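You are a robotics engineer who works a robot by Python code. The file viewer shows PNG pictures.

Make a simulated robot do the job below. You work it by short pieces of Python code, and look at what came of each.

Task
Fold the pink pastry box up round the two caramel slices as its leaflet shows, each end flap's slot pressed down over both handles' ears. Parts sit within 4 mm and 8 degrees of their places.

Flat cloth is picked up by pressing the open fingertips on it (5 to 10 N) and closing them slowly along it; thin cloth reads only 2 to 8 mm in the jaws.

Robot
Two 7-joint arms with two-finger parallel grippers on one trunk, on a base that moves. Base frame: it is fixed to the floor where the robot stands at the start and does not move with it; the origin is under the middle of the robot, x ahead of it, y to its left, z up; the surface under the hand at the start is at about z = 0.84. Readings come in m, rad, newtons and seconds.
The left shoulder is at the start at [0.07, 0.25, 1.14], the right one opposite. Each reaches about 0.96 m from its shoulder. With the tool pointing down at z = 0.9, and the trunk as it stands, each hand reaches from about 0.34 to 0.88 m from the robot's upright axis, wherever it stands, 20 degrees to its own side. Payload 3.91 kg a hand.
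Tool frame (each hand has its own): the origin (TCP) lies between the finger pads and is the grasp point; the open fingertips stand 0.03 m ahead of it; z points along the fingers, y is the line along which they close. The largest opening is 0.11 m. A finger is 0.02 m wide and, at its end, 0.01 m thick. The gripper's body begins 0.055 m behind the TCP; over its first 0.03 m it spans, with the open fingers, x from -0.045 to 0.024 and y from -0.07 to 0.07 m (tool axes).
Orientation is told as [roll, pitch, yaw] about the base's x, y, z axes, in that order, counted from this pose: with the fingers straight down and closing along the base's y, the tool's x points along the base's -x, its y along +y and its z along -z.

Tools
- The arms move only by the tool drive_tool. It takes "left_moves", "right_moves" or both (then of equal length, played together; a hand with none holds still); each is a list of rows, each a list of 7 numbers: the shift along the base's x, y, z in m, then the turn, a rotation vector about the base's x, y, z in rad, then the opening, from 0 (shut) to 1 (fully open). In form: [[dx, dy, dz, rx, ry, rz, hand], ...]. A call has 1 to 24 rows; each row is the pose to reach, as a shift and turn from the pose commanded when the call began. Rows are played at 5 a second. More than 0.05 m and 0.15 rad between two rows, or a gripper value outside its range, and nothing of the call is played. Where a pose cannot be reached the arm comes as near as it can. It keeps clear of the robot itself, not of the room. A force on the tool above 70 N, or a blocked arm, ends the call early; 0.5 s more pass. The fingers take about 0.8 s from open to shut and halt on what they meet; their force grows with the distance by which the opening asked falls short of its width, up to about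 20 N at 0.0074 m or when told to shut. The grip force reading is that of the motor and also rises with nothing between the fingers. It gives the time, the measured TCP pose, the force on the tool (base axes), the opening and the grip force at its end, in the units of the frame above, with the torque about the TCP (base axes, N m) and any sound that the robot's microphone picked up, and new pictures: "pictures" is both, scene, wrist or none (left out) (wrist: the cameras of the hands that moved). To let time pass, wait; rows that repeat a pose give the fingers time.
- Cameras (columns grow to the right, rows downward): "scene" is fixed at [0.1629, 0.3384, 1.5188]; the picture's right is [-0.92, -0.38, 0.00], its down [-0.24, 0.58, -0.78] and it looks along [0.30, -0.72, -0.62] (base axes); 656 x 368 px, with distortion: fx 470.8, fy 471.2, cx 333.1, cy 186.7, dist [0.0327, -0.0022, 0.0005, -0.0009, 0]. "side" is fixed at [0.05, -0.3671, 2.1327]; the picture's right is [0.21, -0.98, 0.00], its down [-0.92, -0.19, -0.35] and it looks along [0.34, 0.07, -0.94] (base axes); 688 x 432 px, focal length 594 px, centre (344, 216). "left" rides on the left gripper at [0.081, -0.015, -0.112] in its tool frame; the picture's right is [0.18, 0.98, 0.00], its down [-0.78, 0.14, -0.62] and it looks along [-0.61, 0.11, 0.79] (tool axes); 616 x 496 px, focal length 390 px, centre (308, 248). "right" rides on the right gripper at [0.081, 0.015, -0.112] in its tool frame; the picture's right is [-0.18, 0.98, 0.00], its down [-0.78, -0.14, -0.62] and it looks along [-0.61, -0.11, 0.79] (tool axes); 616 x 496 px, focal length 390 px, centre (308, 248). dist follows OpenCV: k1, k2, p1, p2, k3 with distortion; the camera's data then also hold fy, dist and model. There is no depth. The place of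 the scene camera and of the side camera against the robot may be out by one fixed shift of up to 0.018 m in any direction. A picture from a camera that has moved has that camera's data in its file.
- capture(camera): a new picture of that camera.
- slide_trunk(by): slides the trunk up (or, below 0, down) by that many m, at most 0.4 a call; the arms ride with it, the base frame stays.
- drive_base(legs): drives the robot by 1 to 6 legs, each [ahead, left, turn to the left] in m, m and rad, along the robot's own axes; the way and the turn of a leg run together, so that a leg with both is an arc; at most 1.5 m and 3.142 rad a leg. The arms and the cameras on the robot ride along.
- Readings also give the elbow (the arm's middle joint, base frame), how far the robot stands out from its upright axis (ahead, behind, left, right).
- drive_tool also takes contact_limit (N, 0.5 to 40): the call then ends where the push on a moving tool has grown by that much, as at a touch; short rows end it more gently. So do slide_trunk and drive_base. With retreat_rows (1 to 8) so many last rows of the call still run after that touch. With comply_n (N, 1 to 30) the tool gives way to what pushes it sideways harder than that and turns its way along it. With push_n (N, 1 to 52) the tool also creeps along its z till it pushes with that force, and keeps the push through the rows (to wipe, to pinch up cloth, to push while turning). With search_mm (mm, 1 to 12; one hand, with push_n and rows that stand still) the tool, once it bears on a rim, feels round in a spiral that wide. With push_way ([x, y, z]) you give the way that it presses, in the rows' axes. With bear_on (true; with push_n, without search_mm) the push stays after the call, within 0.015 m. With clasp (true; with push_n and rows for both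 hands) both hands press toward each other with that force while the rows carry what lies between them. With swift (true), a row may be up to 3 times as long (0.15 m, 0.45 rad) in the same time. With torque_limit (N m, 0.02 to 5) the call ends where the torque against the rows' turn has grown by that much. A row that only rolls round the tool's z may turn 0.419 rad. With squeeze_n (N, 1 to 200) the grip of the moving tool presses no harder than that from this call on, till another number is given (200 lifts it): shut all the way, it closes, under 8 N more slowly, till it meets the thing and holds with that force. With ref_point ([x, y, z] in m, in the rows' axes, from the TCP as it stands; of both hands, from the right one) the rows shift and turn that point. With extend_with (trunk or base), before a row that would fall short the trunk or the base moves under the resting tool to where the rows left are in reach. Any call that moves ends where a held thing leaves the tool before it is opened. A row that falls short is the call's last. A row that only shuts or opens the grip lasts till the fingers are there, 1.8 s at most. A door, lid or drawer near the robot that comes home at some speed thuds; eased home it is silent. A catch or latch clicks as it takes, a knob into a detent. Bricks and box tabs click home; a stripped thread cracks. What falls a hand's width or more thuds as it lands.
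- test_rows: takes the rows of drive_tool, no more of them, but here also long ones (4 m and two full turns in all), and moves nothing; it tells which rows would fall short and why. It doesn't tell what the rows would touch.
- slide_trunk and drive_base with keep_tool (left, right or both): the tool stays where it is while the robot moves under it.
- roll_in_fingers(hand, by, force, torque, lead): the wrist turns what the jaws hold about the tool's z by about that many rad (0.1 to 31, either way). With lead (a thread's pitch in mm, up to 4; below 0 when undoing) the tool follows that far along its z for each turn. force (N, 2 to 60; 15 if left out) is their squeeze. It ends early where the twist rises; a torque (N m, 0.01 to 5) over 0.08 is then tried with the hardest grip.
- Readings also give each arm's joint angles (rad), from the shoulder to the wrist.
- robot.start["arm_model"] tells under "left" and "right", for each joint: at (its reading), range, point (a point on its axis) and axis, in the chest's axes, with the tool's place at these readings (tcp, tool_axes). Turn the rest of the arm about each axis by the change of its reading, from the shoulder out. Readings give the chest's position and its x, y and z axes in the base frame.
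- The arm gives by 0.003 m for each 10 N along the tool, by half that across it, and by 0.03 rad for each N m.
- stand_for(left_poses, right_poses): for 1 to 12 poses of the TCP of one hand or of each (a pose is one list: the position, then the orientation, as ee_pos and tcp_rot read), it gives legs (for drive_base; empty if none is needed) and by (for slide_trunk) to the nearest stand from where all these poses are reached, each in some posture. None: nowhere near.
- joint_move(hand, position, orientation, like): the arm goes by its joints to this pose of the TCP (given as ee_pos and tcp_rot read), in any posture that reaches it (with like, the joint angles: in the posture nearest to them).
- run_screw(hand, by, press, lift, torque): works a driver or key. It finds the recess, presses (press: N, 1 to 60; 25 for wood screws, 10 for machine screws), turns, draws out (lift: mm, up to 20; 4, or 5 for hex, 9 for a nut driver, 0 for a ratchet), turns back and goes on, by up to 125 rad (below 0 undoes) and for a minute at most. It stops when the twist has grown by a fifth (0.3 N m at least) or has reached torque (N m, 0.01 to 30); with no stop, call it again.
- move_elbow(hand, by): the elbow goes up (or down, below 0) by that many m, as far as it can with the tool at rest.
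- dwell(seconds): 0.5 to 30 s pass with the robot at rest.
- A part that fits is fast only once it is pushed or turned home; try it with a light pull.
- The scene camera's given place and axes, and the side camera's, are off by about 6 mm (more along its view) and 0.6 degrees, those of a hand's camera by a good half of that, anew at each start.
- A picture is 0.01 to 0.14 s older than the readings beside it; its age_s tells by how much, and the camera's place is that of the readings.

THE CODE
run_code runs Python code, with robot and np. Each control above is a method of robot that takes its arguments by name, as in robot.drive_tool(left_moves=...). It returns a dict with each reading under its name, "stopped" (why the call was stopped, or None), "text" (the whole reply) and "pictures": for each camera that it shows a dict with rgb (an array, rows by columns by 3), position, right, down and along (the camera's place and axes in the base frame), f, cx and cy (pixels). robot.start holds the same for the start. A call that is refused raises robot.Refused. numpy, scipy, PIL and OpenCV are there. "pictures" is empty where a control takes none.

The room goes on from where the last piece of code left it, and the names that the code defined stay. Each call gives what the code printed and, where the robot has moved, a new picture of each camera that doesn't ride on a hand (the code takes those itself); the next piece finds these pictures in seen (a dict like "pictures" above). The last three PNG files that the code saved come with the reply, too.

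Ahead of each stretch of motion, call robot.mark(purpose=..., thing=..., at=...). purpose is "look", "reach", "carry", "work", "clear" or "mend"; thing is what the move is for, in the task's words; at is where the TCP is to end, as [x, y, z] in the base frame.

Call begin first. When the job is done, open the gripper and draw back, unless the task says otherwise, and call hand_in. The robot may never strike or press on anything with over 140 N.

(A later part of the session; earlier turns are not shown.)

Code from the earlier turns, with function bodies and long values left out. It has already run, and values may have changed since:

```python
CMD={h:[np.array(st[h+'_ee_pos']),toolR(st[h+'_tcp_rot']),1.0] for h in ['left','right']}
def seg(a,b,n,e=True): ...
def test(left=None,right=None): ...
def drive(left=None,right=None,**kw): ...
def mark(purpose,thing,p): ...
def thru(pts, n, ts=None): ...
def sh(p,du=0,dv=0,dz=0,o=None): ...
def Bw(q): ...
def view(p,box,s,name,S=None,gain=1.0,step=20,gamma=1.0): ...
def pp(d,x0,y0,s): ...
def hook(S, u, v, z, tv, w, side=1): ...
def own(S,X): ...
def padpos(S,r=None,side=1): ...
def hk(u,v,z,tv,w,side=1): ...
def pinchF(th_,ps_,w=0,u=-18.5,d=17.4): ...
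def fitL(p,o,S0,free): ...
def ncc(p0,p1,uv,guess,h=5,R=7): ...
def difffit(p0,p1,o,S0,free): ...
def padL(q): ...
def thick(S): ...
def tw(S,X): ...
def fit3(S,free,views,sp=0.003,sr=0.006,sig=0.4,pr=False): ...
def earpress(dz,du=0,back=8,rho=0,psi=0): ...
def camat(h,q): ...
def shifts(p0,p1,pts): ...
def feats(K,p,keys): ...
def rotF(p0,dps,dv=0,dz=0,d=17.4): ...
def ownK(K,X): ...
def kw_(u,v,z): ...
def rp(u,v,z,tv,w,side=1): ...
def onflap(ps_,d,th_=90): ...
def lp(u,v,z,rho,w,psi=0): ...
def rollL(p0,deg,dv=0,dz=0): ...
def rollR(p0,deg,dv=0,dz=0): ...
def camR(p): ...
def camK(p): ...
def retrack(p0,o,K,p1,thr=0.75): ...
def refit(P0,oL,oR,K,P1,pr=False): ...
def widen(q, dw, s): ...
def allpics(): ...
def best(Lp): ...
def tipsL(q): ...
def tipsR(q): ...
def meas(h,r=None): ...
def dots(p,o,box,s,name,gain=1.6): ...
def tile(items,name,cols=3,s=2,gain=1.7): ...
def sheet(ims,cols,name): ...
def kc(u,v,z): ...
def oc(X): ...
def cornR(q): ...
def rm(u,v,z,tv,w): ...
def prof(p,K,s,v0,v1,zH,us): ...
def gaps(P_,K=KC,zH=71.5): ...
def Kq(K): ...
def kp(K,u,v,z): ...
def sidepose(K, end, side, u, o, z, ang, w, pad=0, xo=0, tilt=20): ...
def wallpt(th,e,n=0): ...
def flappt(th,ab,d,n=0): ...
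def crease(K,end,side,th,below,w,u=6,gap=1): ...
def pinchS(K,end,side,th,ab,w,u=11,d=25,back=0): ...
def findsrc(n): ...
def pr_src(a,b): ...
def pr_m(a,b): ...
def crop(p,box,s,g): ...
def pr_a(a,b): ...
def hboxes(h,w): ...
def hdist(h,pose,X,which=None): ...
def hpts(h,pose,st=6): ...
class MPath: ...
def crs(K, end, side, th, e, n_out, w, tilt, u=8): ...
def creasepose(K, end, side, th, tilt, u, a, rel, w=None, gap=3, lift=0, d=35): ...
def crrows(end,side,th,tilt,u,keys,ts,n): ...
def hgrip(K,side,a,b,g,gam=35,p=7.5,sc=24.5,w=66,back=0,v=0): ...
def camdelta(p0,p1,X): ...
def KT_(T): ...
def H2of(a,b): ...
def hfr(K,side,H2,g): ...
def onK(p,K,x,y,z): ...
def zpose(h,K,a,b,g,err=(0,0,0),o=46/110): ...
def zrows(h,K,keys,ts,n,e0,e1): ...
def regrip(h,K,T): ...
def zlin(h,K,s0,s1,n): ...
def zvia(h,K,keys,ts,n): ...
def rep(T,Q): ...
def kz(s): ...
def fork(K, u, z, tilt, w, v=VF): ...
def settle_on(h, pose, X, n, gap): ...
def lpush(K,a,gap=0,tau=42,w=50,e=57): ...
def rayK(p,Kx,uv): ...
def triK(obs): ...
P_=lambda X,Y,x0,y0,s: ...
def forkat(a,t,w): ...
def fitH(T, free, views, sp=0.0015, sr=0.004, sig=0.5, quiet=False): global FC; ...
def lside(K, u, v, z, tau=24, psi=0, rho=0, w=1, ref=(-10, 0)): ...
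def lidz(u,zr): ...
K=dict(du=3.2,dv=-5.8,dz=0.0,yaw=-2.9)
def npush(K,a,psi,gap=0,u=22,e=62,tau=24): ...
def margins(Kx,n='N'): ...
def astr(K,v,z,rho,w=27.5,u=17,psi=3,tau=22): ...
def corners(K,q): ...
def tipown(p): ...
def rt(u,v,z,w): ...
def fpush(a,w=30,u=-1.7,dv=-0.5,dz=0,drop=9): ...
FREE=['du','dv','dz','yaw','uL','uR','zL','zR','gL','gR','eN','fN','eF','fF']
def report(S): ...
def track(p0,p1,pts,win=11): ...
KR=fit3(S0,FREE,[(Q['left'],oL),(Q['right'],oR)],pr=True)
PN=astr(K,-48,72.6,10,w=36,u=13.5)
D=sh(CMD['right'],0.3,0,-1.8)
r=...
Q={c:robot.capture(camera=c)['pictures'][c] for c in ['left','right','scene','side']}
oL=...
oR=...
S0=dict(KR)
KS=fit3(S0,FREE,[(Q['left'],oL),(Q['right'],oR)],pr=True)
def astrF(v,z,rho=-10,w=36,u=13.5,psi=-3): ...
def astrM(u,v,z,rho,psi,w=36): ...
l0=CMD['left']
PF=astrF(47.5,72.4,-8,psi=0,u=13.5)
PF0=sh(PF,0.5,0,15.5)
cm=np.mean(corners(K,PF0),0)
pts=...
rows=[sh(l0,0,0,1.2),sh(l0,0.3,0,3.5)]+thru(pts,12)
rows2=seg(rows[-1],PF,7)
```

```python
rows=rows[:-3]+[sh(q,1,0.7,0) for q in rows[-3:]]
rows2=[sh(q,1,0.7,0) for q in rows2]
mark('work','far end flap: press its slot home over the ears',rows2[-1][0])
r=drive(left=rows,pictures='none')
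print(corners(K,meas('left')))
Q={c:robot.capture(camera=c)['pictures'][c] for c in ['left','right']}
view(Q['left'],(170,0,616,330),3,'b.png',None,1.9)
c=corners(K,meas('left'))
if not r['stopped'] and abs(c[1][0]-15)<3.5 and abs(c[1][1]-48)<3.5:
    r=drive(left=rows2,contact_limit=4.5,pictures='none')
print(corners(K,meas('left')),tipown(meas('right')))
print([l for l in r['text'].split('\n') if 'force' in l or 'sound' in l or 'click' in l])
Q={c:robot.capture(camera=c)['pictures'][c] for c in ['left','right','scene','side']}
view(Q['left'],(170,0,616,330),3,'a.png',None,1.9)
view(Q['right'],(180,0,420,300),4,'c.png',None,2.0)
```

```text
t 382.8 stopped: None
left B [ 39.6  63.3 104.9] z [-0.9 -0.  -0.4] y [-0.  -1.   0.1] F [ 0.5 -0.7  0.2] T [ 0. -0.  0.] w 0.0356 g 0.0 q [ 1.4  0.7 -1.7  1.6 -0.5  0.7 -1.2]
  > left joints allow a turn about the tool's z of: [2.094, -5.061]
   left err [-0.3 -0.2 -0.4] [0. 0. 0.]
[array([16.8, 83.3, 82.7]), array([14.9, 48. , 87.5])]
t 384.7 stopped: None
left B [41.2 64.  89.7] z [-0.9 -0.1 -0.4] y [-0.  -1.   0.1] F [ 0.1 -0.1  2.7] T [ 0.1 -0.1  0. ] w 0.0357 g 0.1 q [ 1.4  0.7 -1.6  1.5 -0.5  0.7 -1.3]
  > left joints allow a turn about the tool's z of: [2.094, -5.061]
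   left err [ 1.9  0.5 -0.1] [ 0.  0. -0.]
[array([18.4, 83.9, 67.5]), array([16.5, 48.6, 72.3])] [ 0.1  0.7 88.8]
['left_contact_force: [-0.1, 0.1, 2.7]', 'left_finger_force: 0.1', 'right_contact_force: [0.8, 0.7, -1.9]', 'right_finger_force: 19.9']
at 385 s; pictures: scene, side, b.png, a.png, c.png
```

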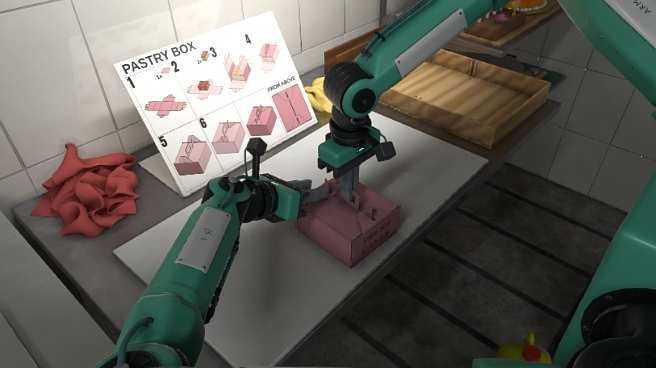

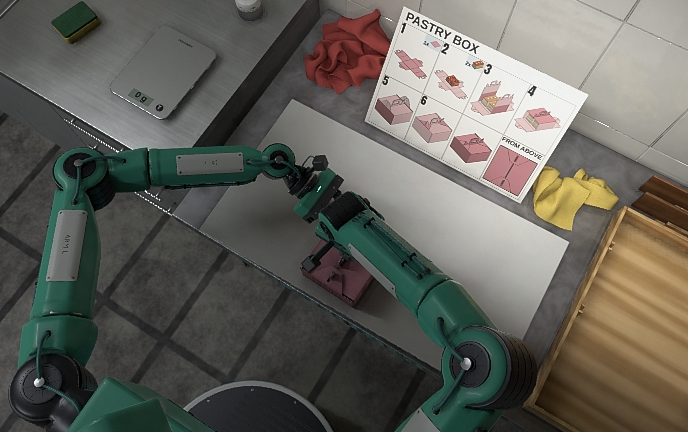

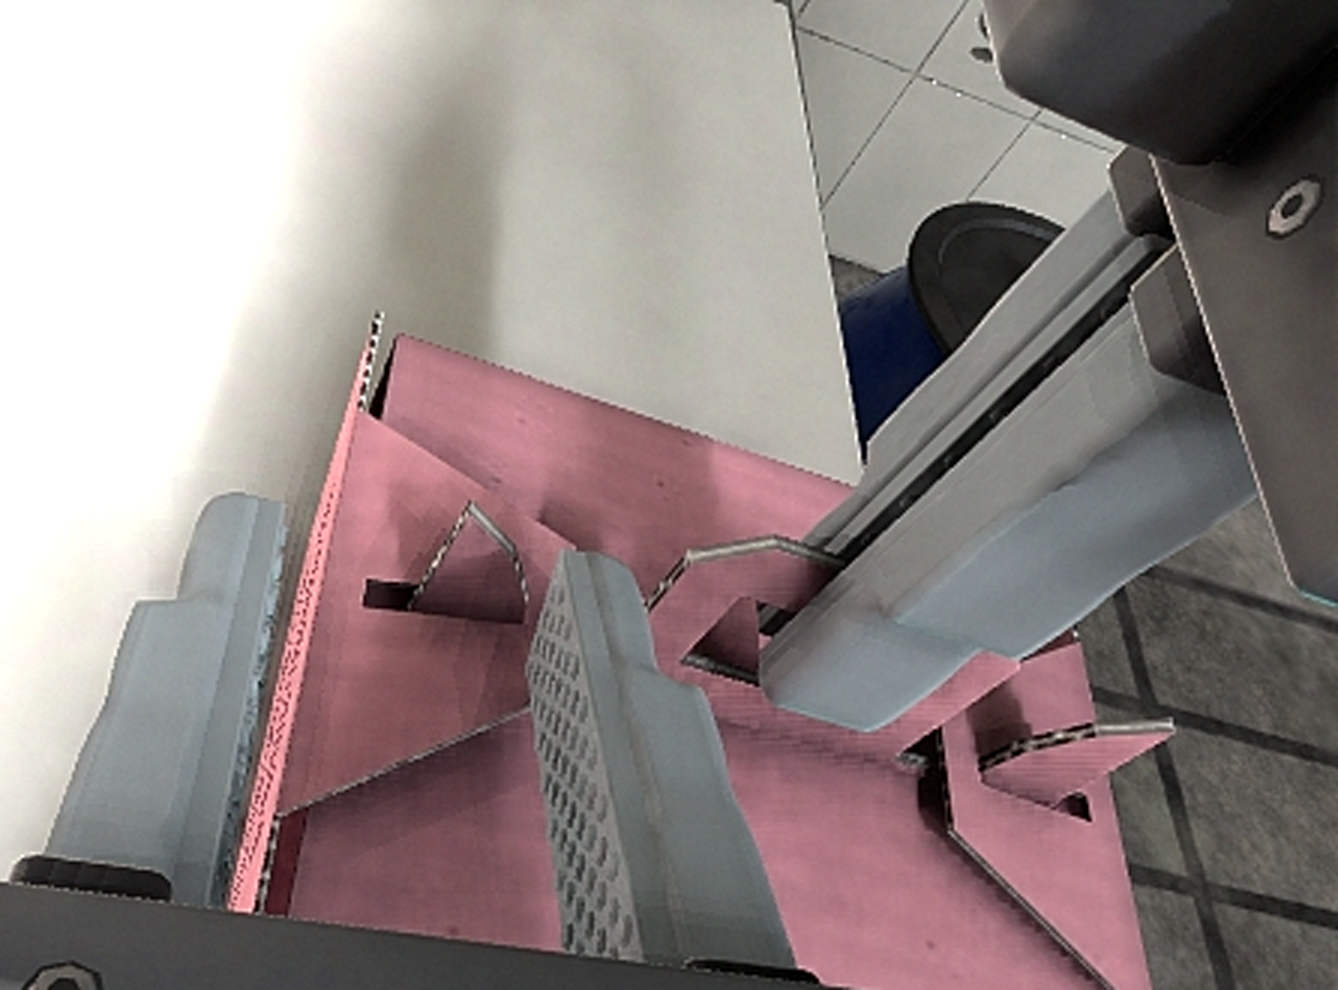

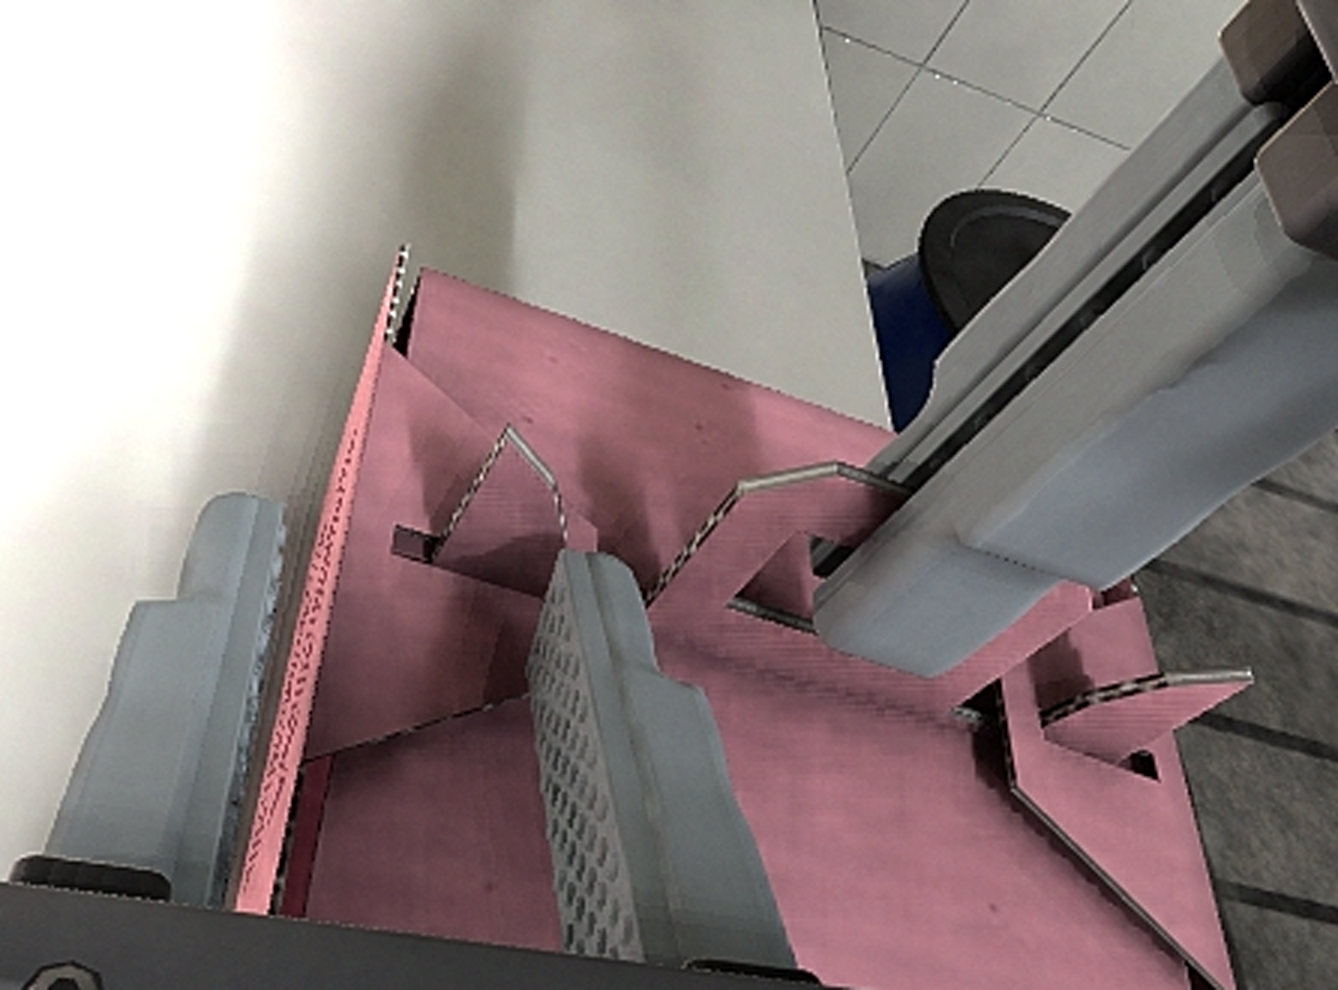

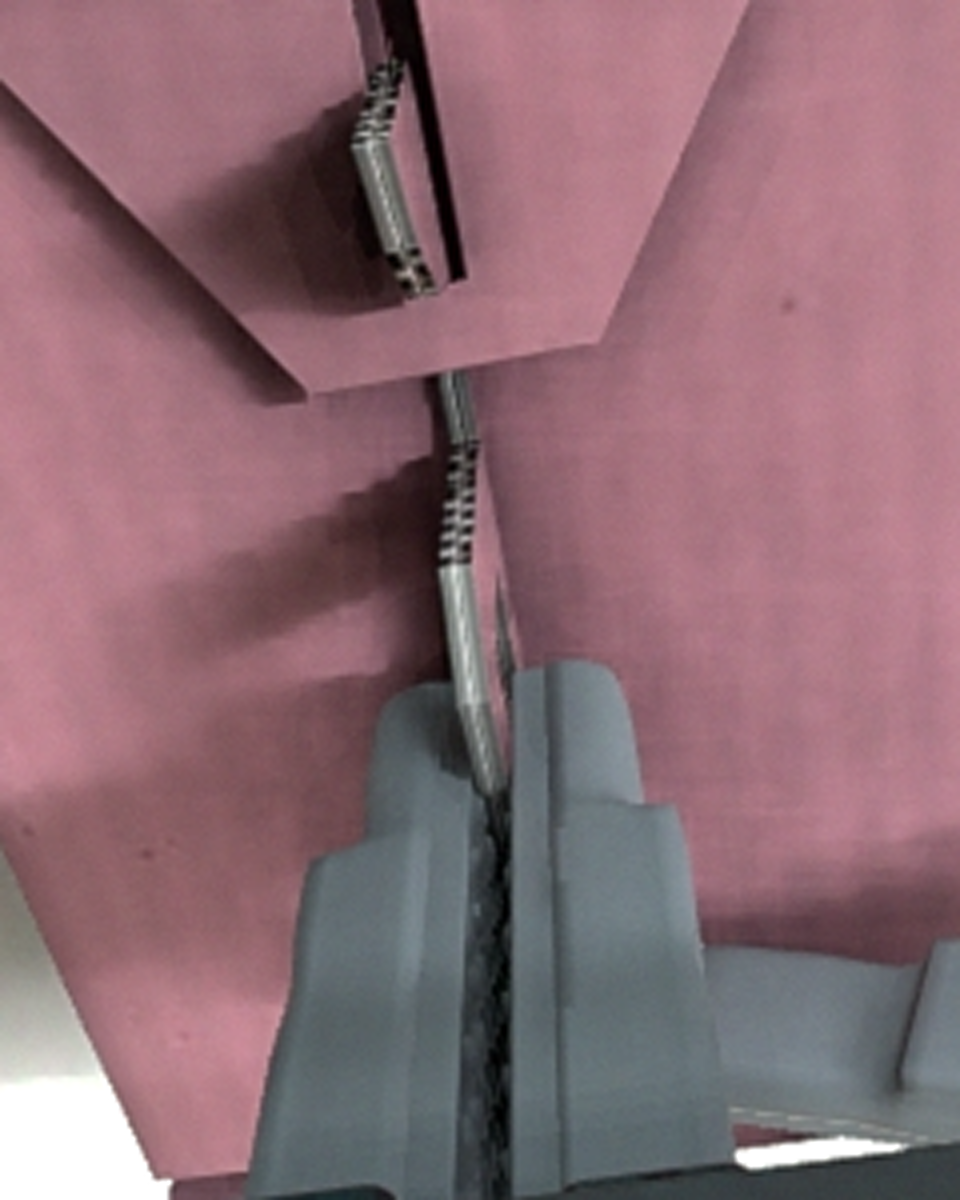

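```python
oL=pp({('w',-1,1,1):(423,267),('ew',-1,1,0):(406,243),('fb',-1,1,1):(385,341),('fb',1,1,1):(300,762),('ft',-1,1,1):(596,526),('ear',1,1,1):(507,434),('ear',-1,1,1):(510,424),
('top',1,1,1):(836,474),('hole1',1,1,1):(803,531),('hole0',1,1,1):(724,606),('s0',1,1,1):(391,553),('s0',-1,1,1):(397,524),('ft',1,-1,1):(1016,786),('s0',1,-1,1):(1160,781),('s0',-1,-1,1):(1155,754),('s1',1,-1,1):(1043,739),('ear',1,-1,1):(1253,682),('ear',-1,-1,1):(1252,669),('fb',1,-1,1):(1236,992)},170,0,3)
oL.pop(('fb',1,-1,1))
oR=pp({('ft',-1,-1,1):(307,395),('ft',1,-1,1):(597,342),('s1',1,-1,1):(467,277),('ear',-1,-1,1):(351,147),('ear',1,-1,1):(384,141),('ch',-1,-1,1):(440,570),('ch',1,-1,1):(471,564),('w',-1,1,1):(154,1179)},180,0,4)
S0=dict(KS); S0.update(fN=176,fF=181)
KT2=fit3(S0,FREE,[(Q['left'],oL),(Q['right'],oR)],pr=True)
report(KT2)
view(Q['scene'],(285,170,415,275),9,'a.png',None,2.0)
```

```text
rms 0.61 {'du': '4.5+-2.2', 'dv': '-5.5+-2.3', 'dz': '0.8+-2.2', 'yaw': '-2.9+-0.3', 'uL': '-0.1+-0.3', 'uR': '1.8+-0.3', 'zL': '69.9+-0.2', 'zR': '69.9+-0.2', 'gL': '89.8+-0.6', 'gR': '91.5+-0.8', 'eN': '87.0+-0.1', 'fN': '175.7+-0.5', 'eF': '87.4+-0.1', 'fF': '179.1+-0.5'} [-0.6 -0.2  0.2  1.3 -0.4  0.4  0.6  0.2 -0.3 -0.6 -0.5 -0.4]
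[(('fb', 1, 1, 1), [0.3, -1.0]), (('ear', 1, 1, 1), [0.4, 1.3]), (('hole1', 1, 1, 1), [-1.5, -1.8]), (('ft', 1, -1, 1), [1.0, 0.6]), (('s1', 1, -1, 1), [-0.3, 2.3])]
wall -1 centre [ 0.  -1.9 -0. ] max 3.8
wall 1 centre [ 0.   1.7 -0. ] max 3.3
flap -1 centre [ 0.  -3.8  1.4] max 4.8
flap 1 centre [0.  3.3 0.2] max 3.4
side 1 centre [-0.5  0.  -0. ] max 1.1
lid 1 centre [-1.   0.   1.3] max 2.8
handle 1 centre [-0.9  0.   2.6] max 2.8
side -1 centre [-0.4  0.  -0. ] max 0.9
lid -1 centre [-0.9  0.   1.3] max 2.7
handle -1 centre [-0.3  0.   2.5] max 2.7
at 385 s; pictures: a.png
```

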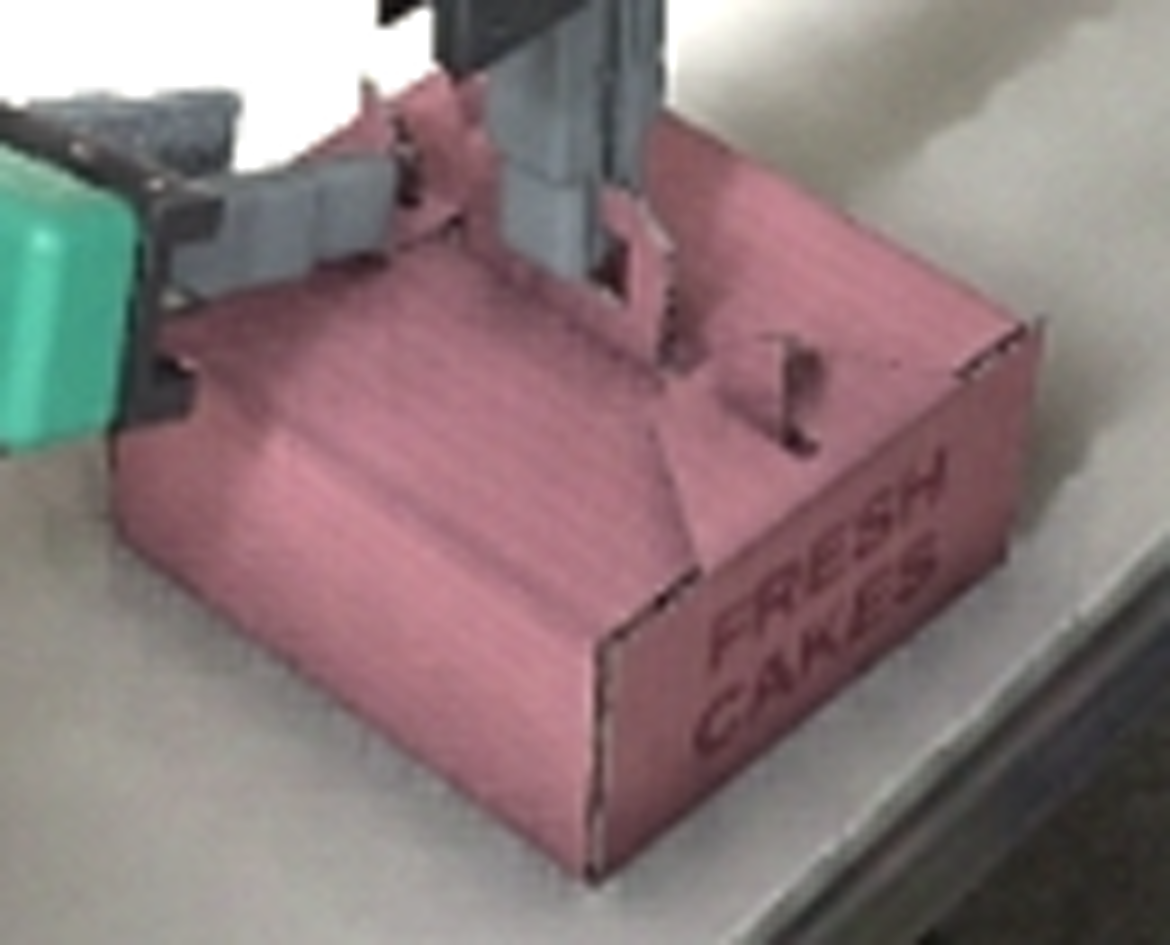

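```python
t0=tipown(CMD['right']); print(t0)
rows=[rt(t0[0],t0[1],t0[2],7),rt(t0[0],t0[1]-0.5,t0[2],15),rt(-1.5,-5,89,22),rt(-1.5,-16,87,24),rt(-1.5,-29,84.5,24),rt(-1.5,-40,82,24),rt(-1.5,-45.5,80,24),rt(-1.5,-46.5,78.5,24)]
PN=rt(-1.5,-47,72.6,24)
rows2=seg(rows[-1],PN,5)
print(test(right=rows+rows2),[hh(CMD['left'],q) for q in rows+rows2])
mark('work','near end flap: press its slot home over the ears',PN[0])
r=drive(right=rows,pictures='none')
print(tipown(meas('right')))
if not r['stopped']:
    r=drive(right=rows2,contact_limit=5,pictures='none')
print(corners(K,meas('left')),tipown(meas('right')))
print([l for l in r['text'].split('\n') if 'force' in l or 'sound' in l or 'click' in l])
Q={c:robot.capture(camera=c)['pictures'][c] for c in ['left','right','scene','side']}
view(Q['left'],(250,50,616,330),4,'a.png',None,1.9)
view(Q['right'],(140,60,480,320),4,'c.png',None,2.0)
```

```text
[-1.4 -0.  89.9]
every row is in reach [27.1, 26.4, 29.4, 30.7, 28.9, 26.7, 24.8, 23.5, 22.7, 21.5, 20.3, 19.1, 18.4]
t 387.2 stopped: None
right B [  5.8 -52.6 108.4] z [-0.  0. -1.] y [ 1.   0.1 -0. ] F [-0.9 -0.2  0.1] T [ 0.  0. -0.] w 0.0242 g 0.1 q [ 2.1  0.2 -2.2  1.8  2.1 -1.   1.4]
  > right joints allow a turn about the tool's z of: [1.92, -4.363]
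   right err [ 1.7 -0.3  0.6] [-0. -0. -0.]
[  0.1 -46.7  79.1]
t 388.5 stopped: None
right B [  5.1 -52.3 102.9] z [-0.  0. -1.] y [ 1.   0.1 -0. ] F [0.9 1.3 0.9] T [-0.   0.1 -0. ] w 0.0244 g 0.4 q [ 2.1  0.2 -2.2  1.8  2.  -1.   1.4]
  > right joints allow a turn about the tool's z of: [1.92, -4.363]
   right err [1.  0.5 1. ] [-0. -0. -0.]
[array([17.4, 82.8, 67.1]), array([15.4, 47.6, 71.8])] [ -0.5 -46.3  73.6]
['left_contact_force: [0.1, -0.2, 0.8]', 'left_finger_force: 0.1', 'right_contact_force: [1.5, 0.4, 0.9]', 'right_finger_force: 0.4']
at 389 s; pictures: scene, side, a.png, c.png
```

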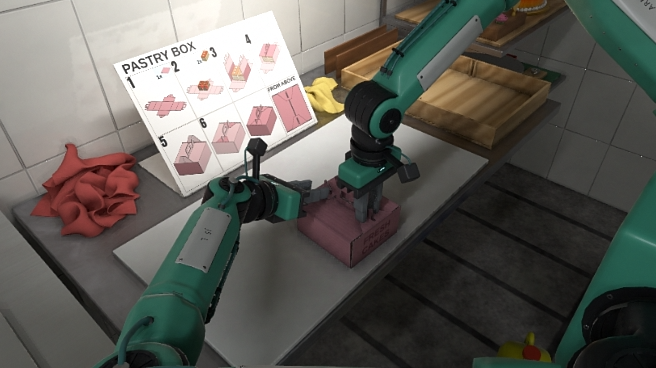

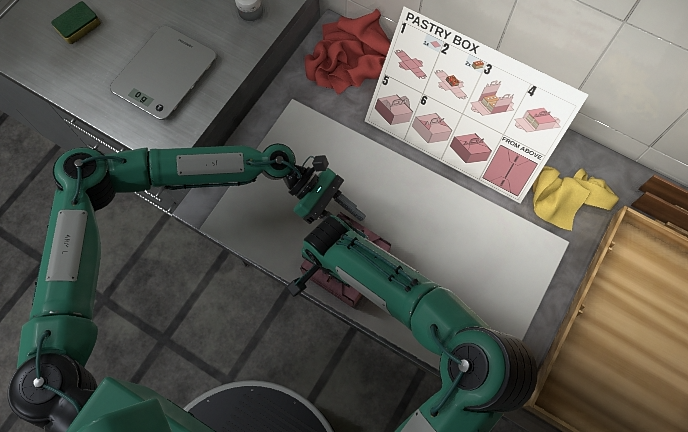

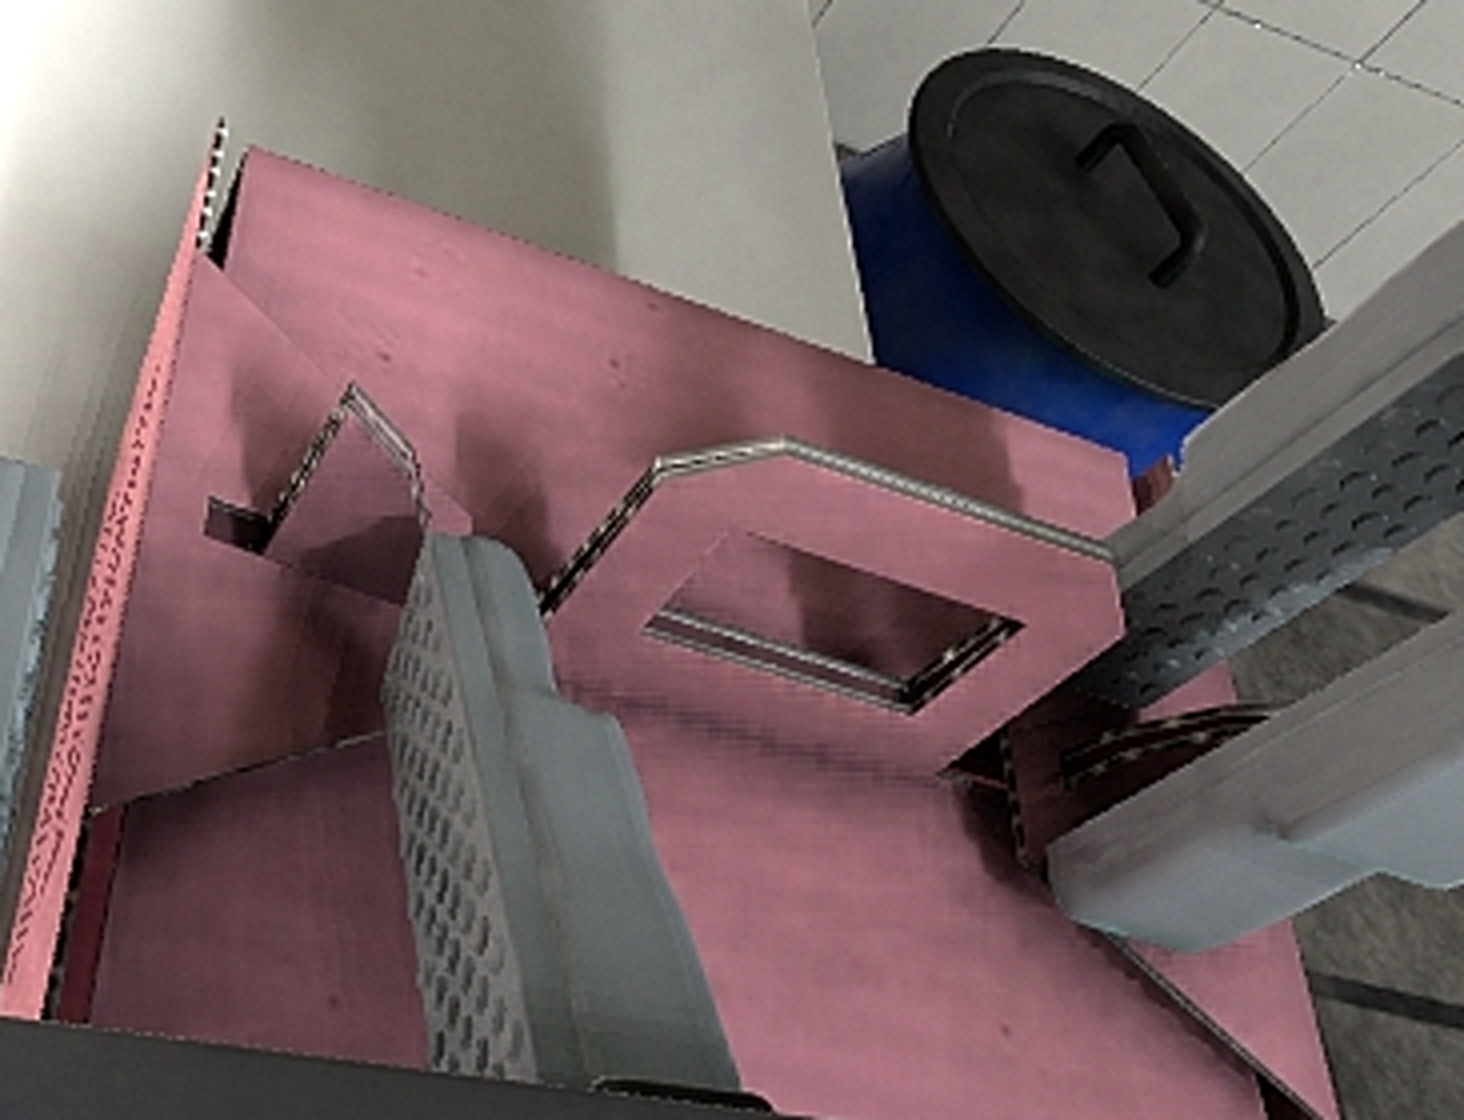

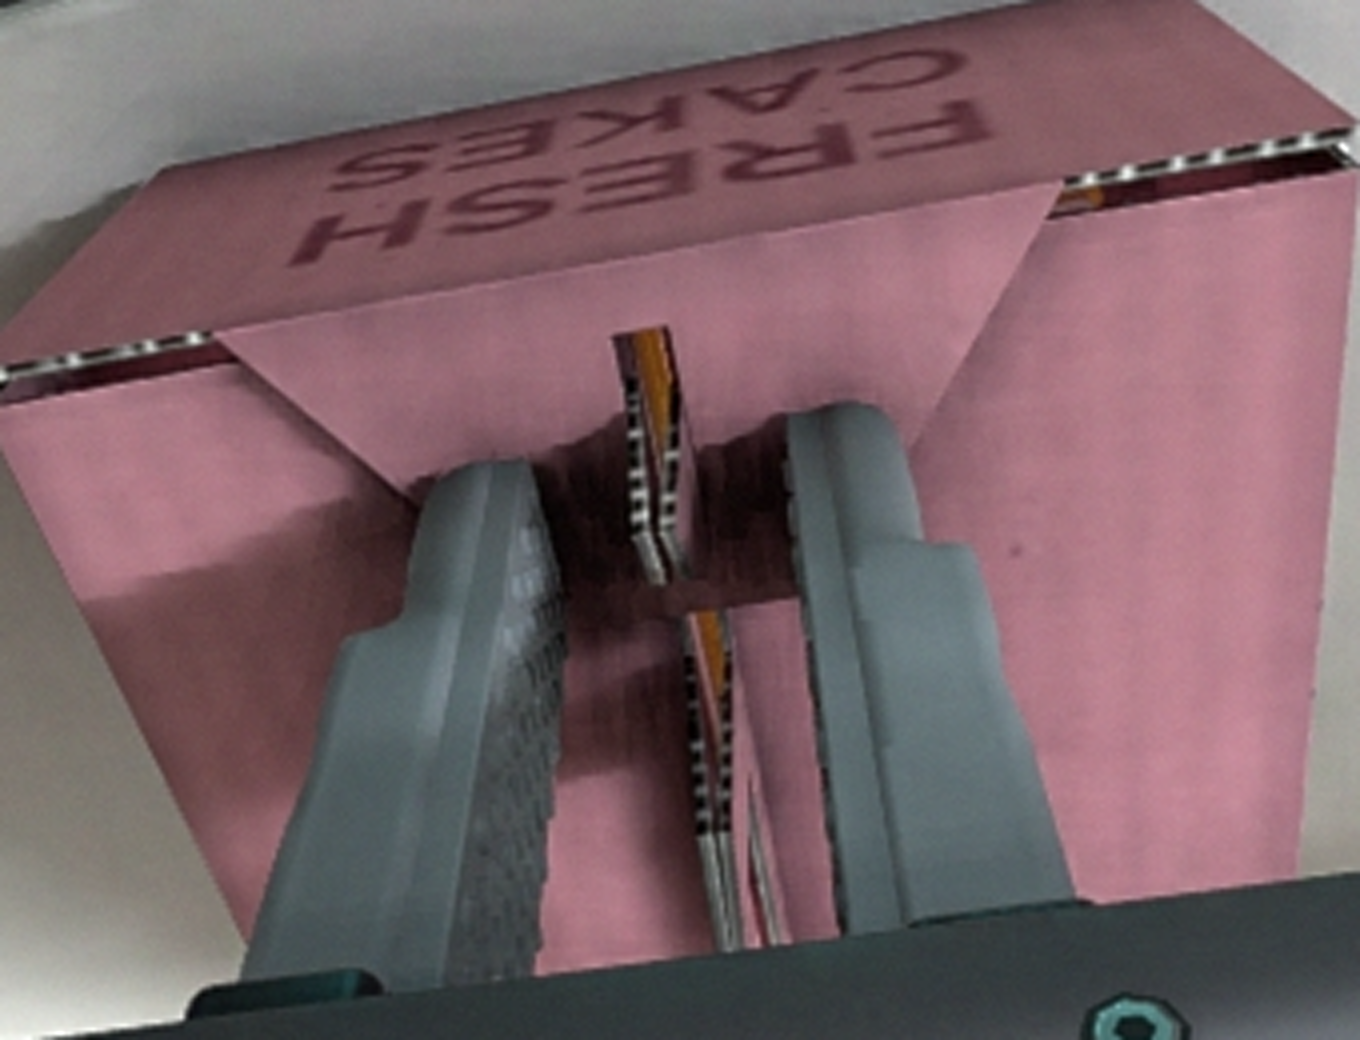

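```python
oL=pp({('w',-1,1,1):(248,144),('ew',-1,1,0):(223,117),('fb',-1,1,1):(197,251),('fb',1,1,1):(86,812),('ft',-1,1,1):(470,518),('ear',1,1,1):(348,402),('ear',-1,1,1):(353,382),
('top',1,1,1):(783,456),('hole1',1,1,1):(738,529),('hole0',1,1,1):(640,632),('hole0',1,-1,1):(914,716),('hole1',1,-1,1):(1028,625),('s0',1,1,1):(204,534),('s0',-1,1,1):(211,495),('w',-1,-1,1):(1126,457),('ew',-1,-1,0):(1174,458),('ft',1,-1,1):(1028,858)},250,50,4)
oR=pp({('fb',-1,-1,1):(212,333),('fb',1,-1,1):(1064,182),('s0',-1,-1,1):(611,336),('s0',1,-1,1):(668,325),('ear',-1,-1,1):(632,536),('ear',1,-1,1):(677,530),('ch',-1,-1,1):(695,840),('ch',1,-1,1):(733,836),('b',-1,-1,1):(162,169),('w',1,-1,1):(1356,170)},140,60,4)
S0=dict(KT2); S0.update(fN=180,fF=181,uL=1.7,uR=3,gL=92,gR=93)
KU=fit3(S0,FREE,[(Q['left'],oL),(Q['right'],oR)],pr=True)
report(KU)
```

```text
rms 0.67 {'du': '4.6+-2.2', 'dv': '-6.0+-2.4', 'dz': '0.8+-2.2', 'yaw': '-3.4+-0.3', 'uL': '1.5+-0.2', 'uR': '3.1+-0.3', 'zL': '66.9+-0.3', 'zR': '66.9+-0.3', 'gL': '90.0+-0.4', 'gR': '94.2+-0.7', 'eN': '87.2+-0.1', 'fN': '179.4+-0.6', 'eF': '87.6+-0.1', 'fF': '184.3+-0.4'} [-0.8 -0.2  0.3  0.9 -0.1 -0.3  0.8  0.2 -0.3 -0.7  0.2  0.4]
[(('ear', 1, 1, 1), [0.3, 1.6]), (('hole1', 1, 1, 1), [-0.7, -1.0]), (('hole0', 1, 1, 1), [-1.1, -0.4]), (('hole1', 1, -1, 1), [2.4, -0.3]), (('s0', -1, 1, 1), [-0.1, 0.9]), (('w', -1, -1, 1), [-1.5, -0.2]), (('fb', -1, -1, 1), [-0.4, -1.0]), (('ch', -1, -1, 1), [0.1, -1.2]), (('ch', 1, -1, 1), [-0.1, -1.2]), (('b', -1, -1, 1), [-0.2, 0.9])]
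wall -1 centre [ 0.  -1.8 -0. ] max 3.6
wall 1 centre [ 0.   1.5 -0. ] max 3.1
flap -1 centre [ 0.  -3.6  0.1] max 3.6
flap 1 centre [ 0.   3.1 -1.5] max 4.4
side 1 centre [ 0.3  0.  -0. ] max 0.6
lid 1 centre [ 0.6  0.  -0.2] max 0.7
handle 1 centre [ 0.6  0.  -0.4] max 0.7
side -1 centre [-1.1  0.  -0. ] max 2.2
lid -1 centre [-2.1  0.  -0.2] max 2.2
handle -1 centre [-0.6  0.  -0.5] max 2.1
at 389 s; pictures: none, as the robot has not moved
```

```python
R1=sh(CMD['right'],0,-0.5,-1.8)
mark('work','near end flap: press its slot home over the ears',R1[0])
r=drive(right=seg(CMD['right'],R1,3),contact_limit=6,pictures='none')
print(tipown(meas('right')))
Q={c:robot.capture(camera=c)['pictures'][c] for c in ['left','right']}
view(Q['left'],(250,50,616,330),4,'a.png',None,1.9)
l0=CMD['left']; r0=CMD['right']
lend=astrM(62,22,122,-3,0)
lrows=[sh(l0,du,dv,dz) for du,dv,dz in ((0,0.2,0.7),(0,0.4,1.5),(0,0.5,2.3),(0,0.5,3.2),(0,0.5,4.3),(0.3,0.5,6),(1.5,0.5,9))]
lrows+=thru([lrows[-1],sh(l0,12,-4,24),astrM(46,40,112,-5,0),lend],6)
rrows=[sh(r0,0,dv,dz,oo/110) for dv,dz,oo in ((-0.2,0.5,24),(-0.4,1.1,24),(-0.5,1.7,24),(-0.5,2.4,24),(-0.5,3.2,24),(-0.5,4.5,24),(-0.5,7.5,24),(0,14,29),(1,25,37),(2,38,46),(3,50,55),(4,58,62),(4,62,66))]
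print(test(left=lrows,right=rrows),[hh(a,b) for a,b in zip(lrows,rrows)])
print([corners(K,q) for q in lrows[6:]])
```

```text
t 389.5 stopped: None
right B [  5.9 -53.6 100.2] z [-0.  0. -1.] y [ 1.   0.1 -0. ] F [-0.8 -0.1  1.9] T [ 0. -0.  0.] w 0.0239 g 0.1 q [ 2.1  0.2 -2.2  1.8  2.  -1.   1.4]
  > right joints allow a turn about the tool's z of: [1.92, -4.363]
   right err [ 1.9 -0.3  0.1] [-0. -0. -0.]
[  0.2 -47.7  70.9]
every row is in reach [17.0, 17.0, 16.9, 16.7, 16.5, 16.4, 17.1, 19.0, 25.8, 36.6, 44.0, 36.2, 30.6]
[[array([18. , 84.2, 76.8]), array([16.1, 48.5, 81.4])], [array([21.8, 82.4, 83.9]), array([20. , 46.7, 88.6])], [array([28.2, 79.1, 91.8]), array([26.3, 43.5, 96.4])], [array([ 37. ,  70.1, 101.6]), array([ 35.5,  34.4, 105.4])], [array([ 46.6,  57.9, 110.5]), array([ 45.4,  22.1, 113.5])], [array([ 54.8,  48.5, 116.7]), array([ 53.9,  12.6, 119. ])], [array([ 62.4,  40. , 121.1]), array([ 61.6,   4. , 122.9])]]
at 390 s; pictures: scene, side, a.png
```

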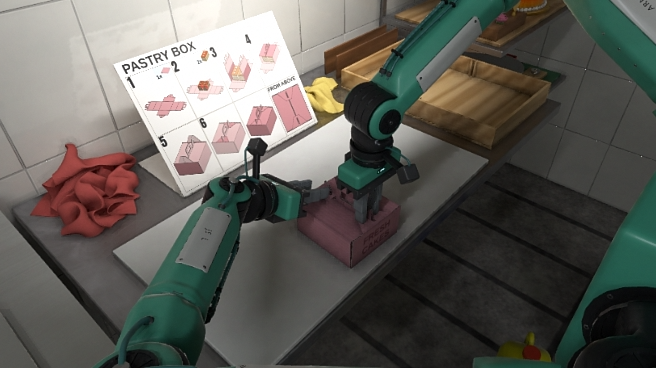

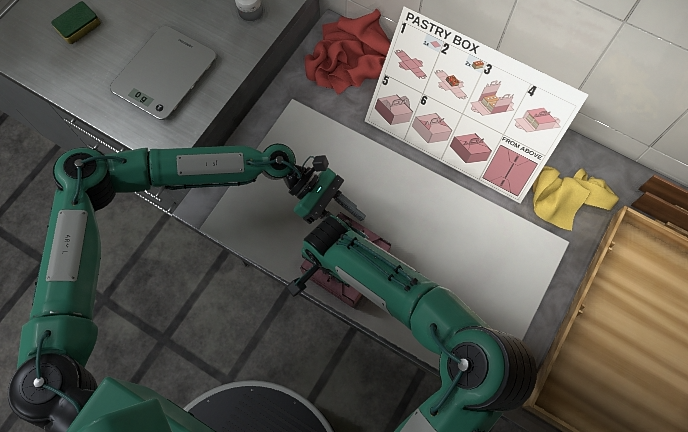

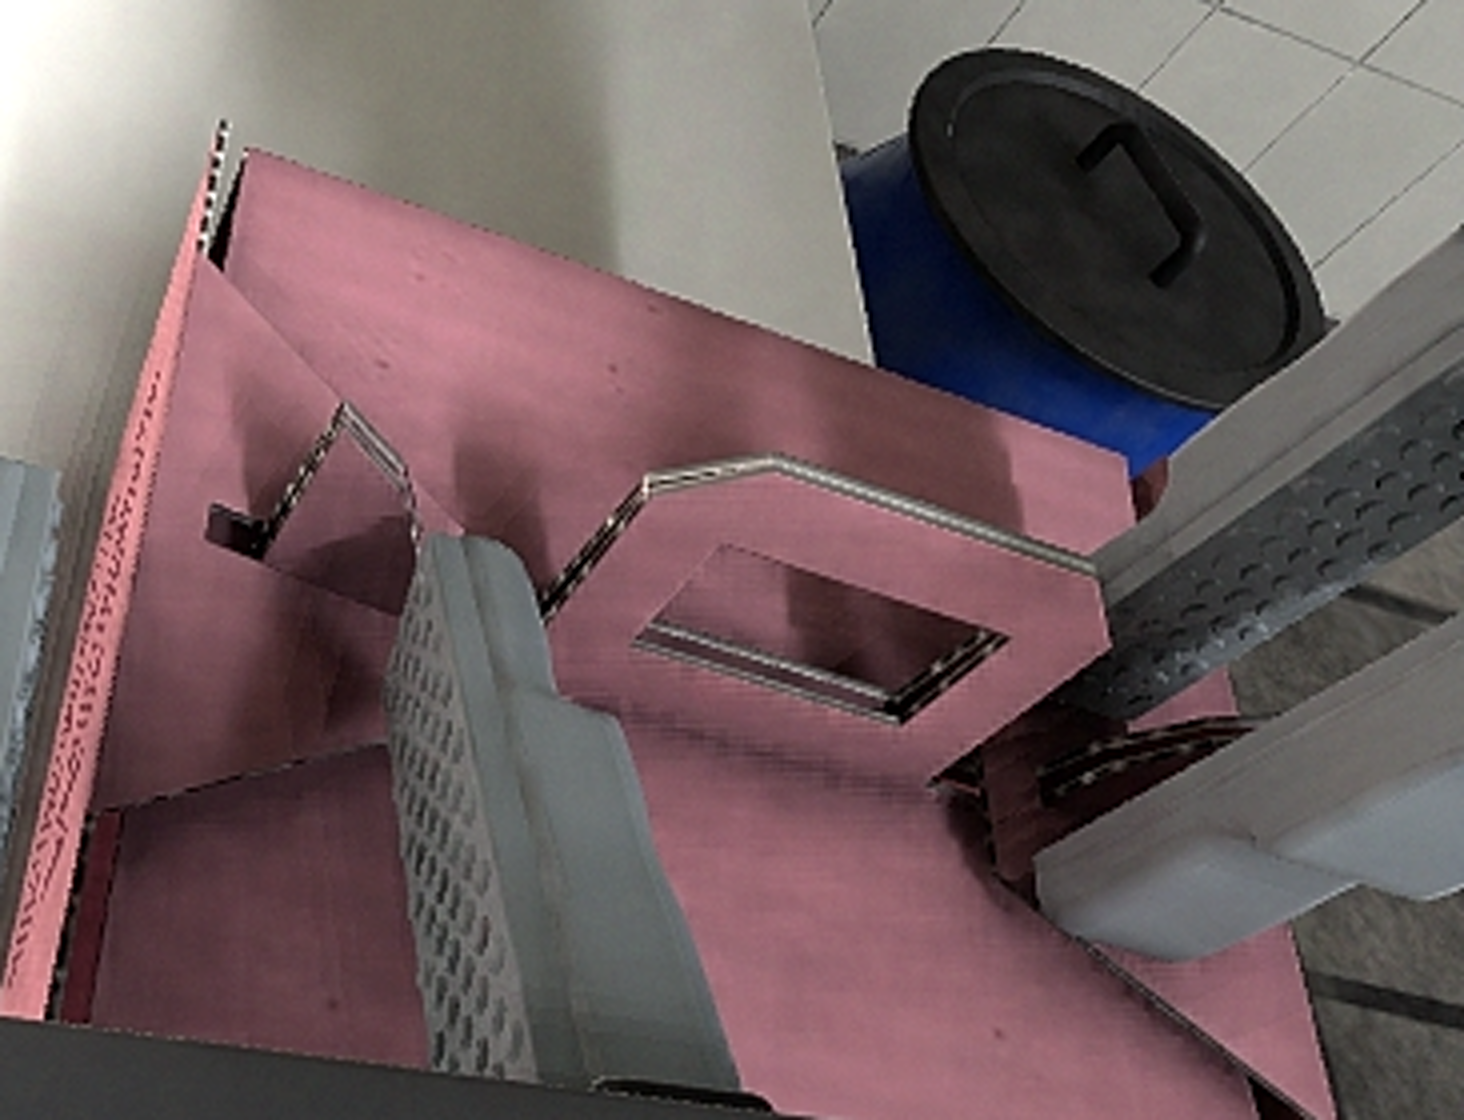

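```python
lrows2=[sh(l0,0,0.05,0.1)]+lrows
rrows2=rrows+[sh(r0,0,4,64,68/110)]
mark('clear','pastry box',rrows2[-1][0])
r=drive(left=lrows2,right=rrows2,pictures='none')
d=robot.dwell(seconds=2)
print([l for l in d['text'].split('\n') if 'mean force' in l or 'sound' in l or 'click' in l])
Q={c:robot.capture(camera=c)['pictures'][c] for c in ['left','right','scene','side']}
QC=Q
view(Q['left'],(170,120,360,330),6,'a.png',None,2.0)
view(Q['left'],(340,120,560,340),6,'b.png',None,2.0)
view(Q['right'],(140,40,460,300),5,'c.png',None,2.0)
```

```text
t 393.2 stopped: None
left B [ 88.7  21.7 142. ] z [-0.9 -0.1 -0.4] y [ 0.  -1.   0.1] F [0.4 0.2 0.5] T [ 0. -0.  0.] w 0.0355 g 0.0 q [ 1.5  0.8 -1.6  1.7 -0.5  0.8 -1.3]
right B [  5.7 -51.4 163.5] z [-0.  0. -1.] y [ 1.   0.1 -0. ] F [-0.3 -0.1 -0.8] T [ 0. -0.  0.] w 0.0683 g 0.0 q [ 2.2  0.2 -2.1  1.8  2.1 -1.1  1.3]
  > left joints allow a turn about the tool's z of: [2.094, -5.061]
  > right joints allow a turn about the tool's z of: [2.094, -4.363]
   left err [0.7 0.7 0.2] [ 0.  0. -0.]
   right err [ 1.6 -2.1 -0.6] [-0. -0. -0.]
['left_mean force: [0.22, 0.09, 0.06]', 'right_mean force: [-0.06, 0.16, -0.15]']
at 395 s; pictures: scene, side, a.png, b.png, c.png
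```

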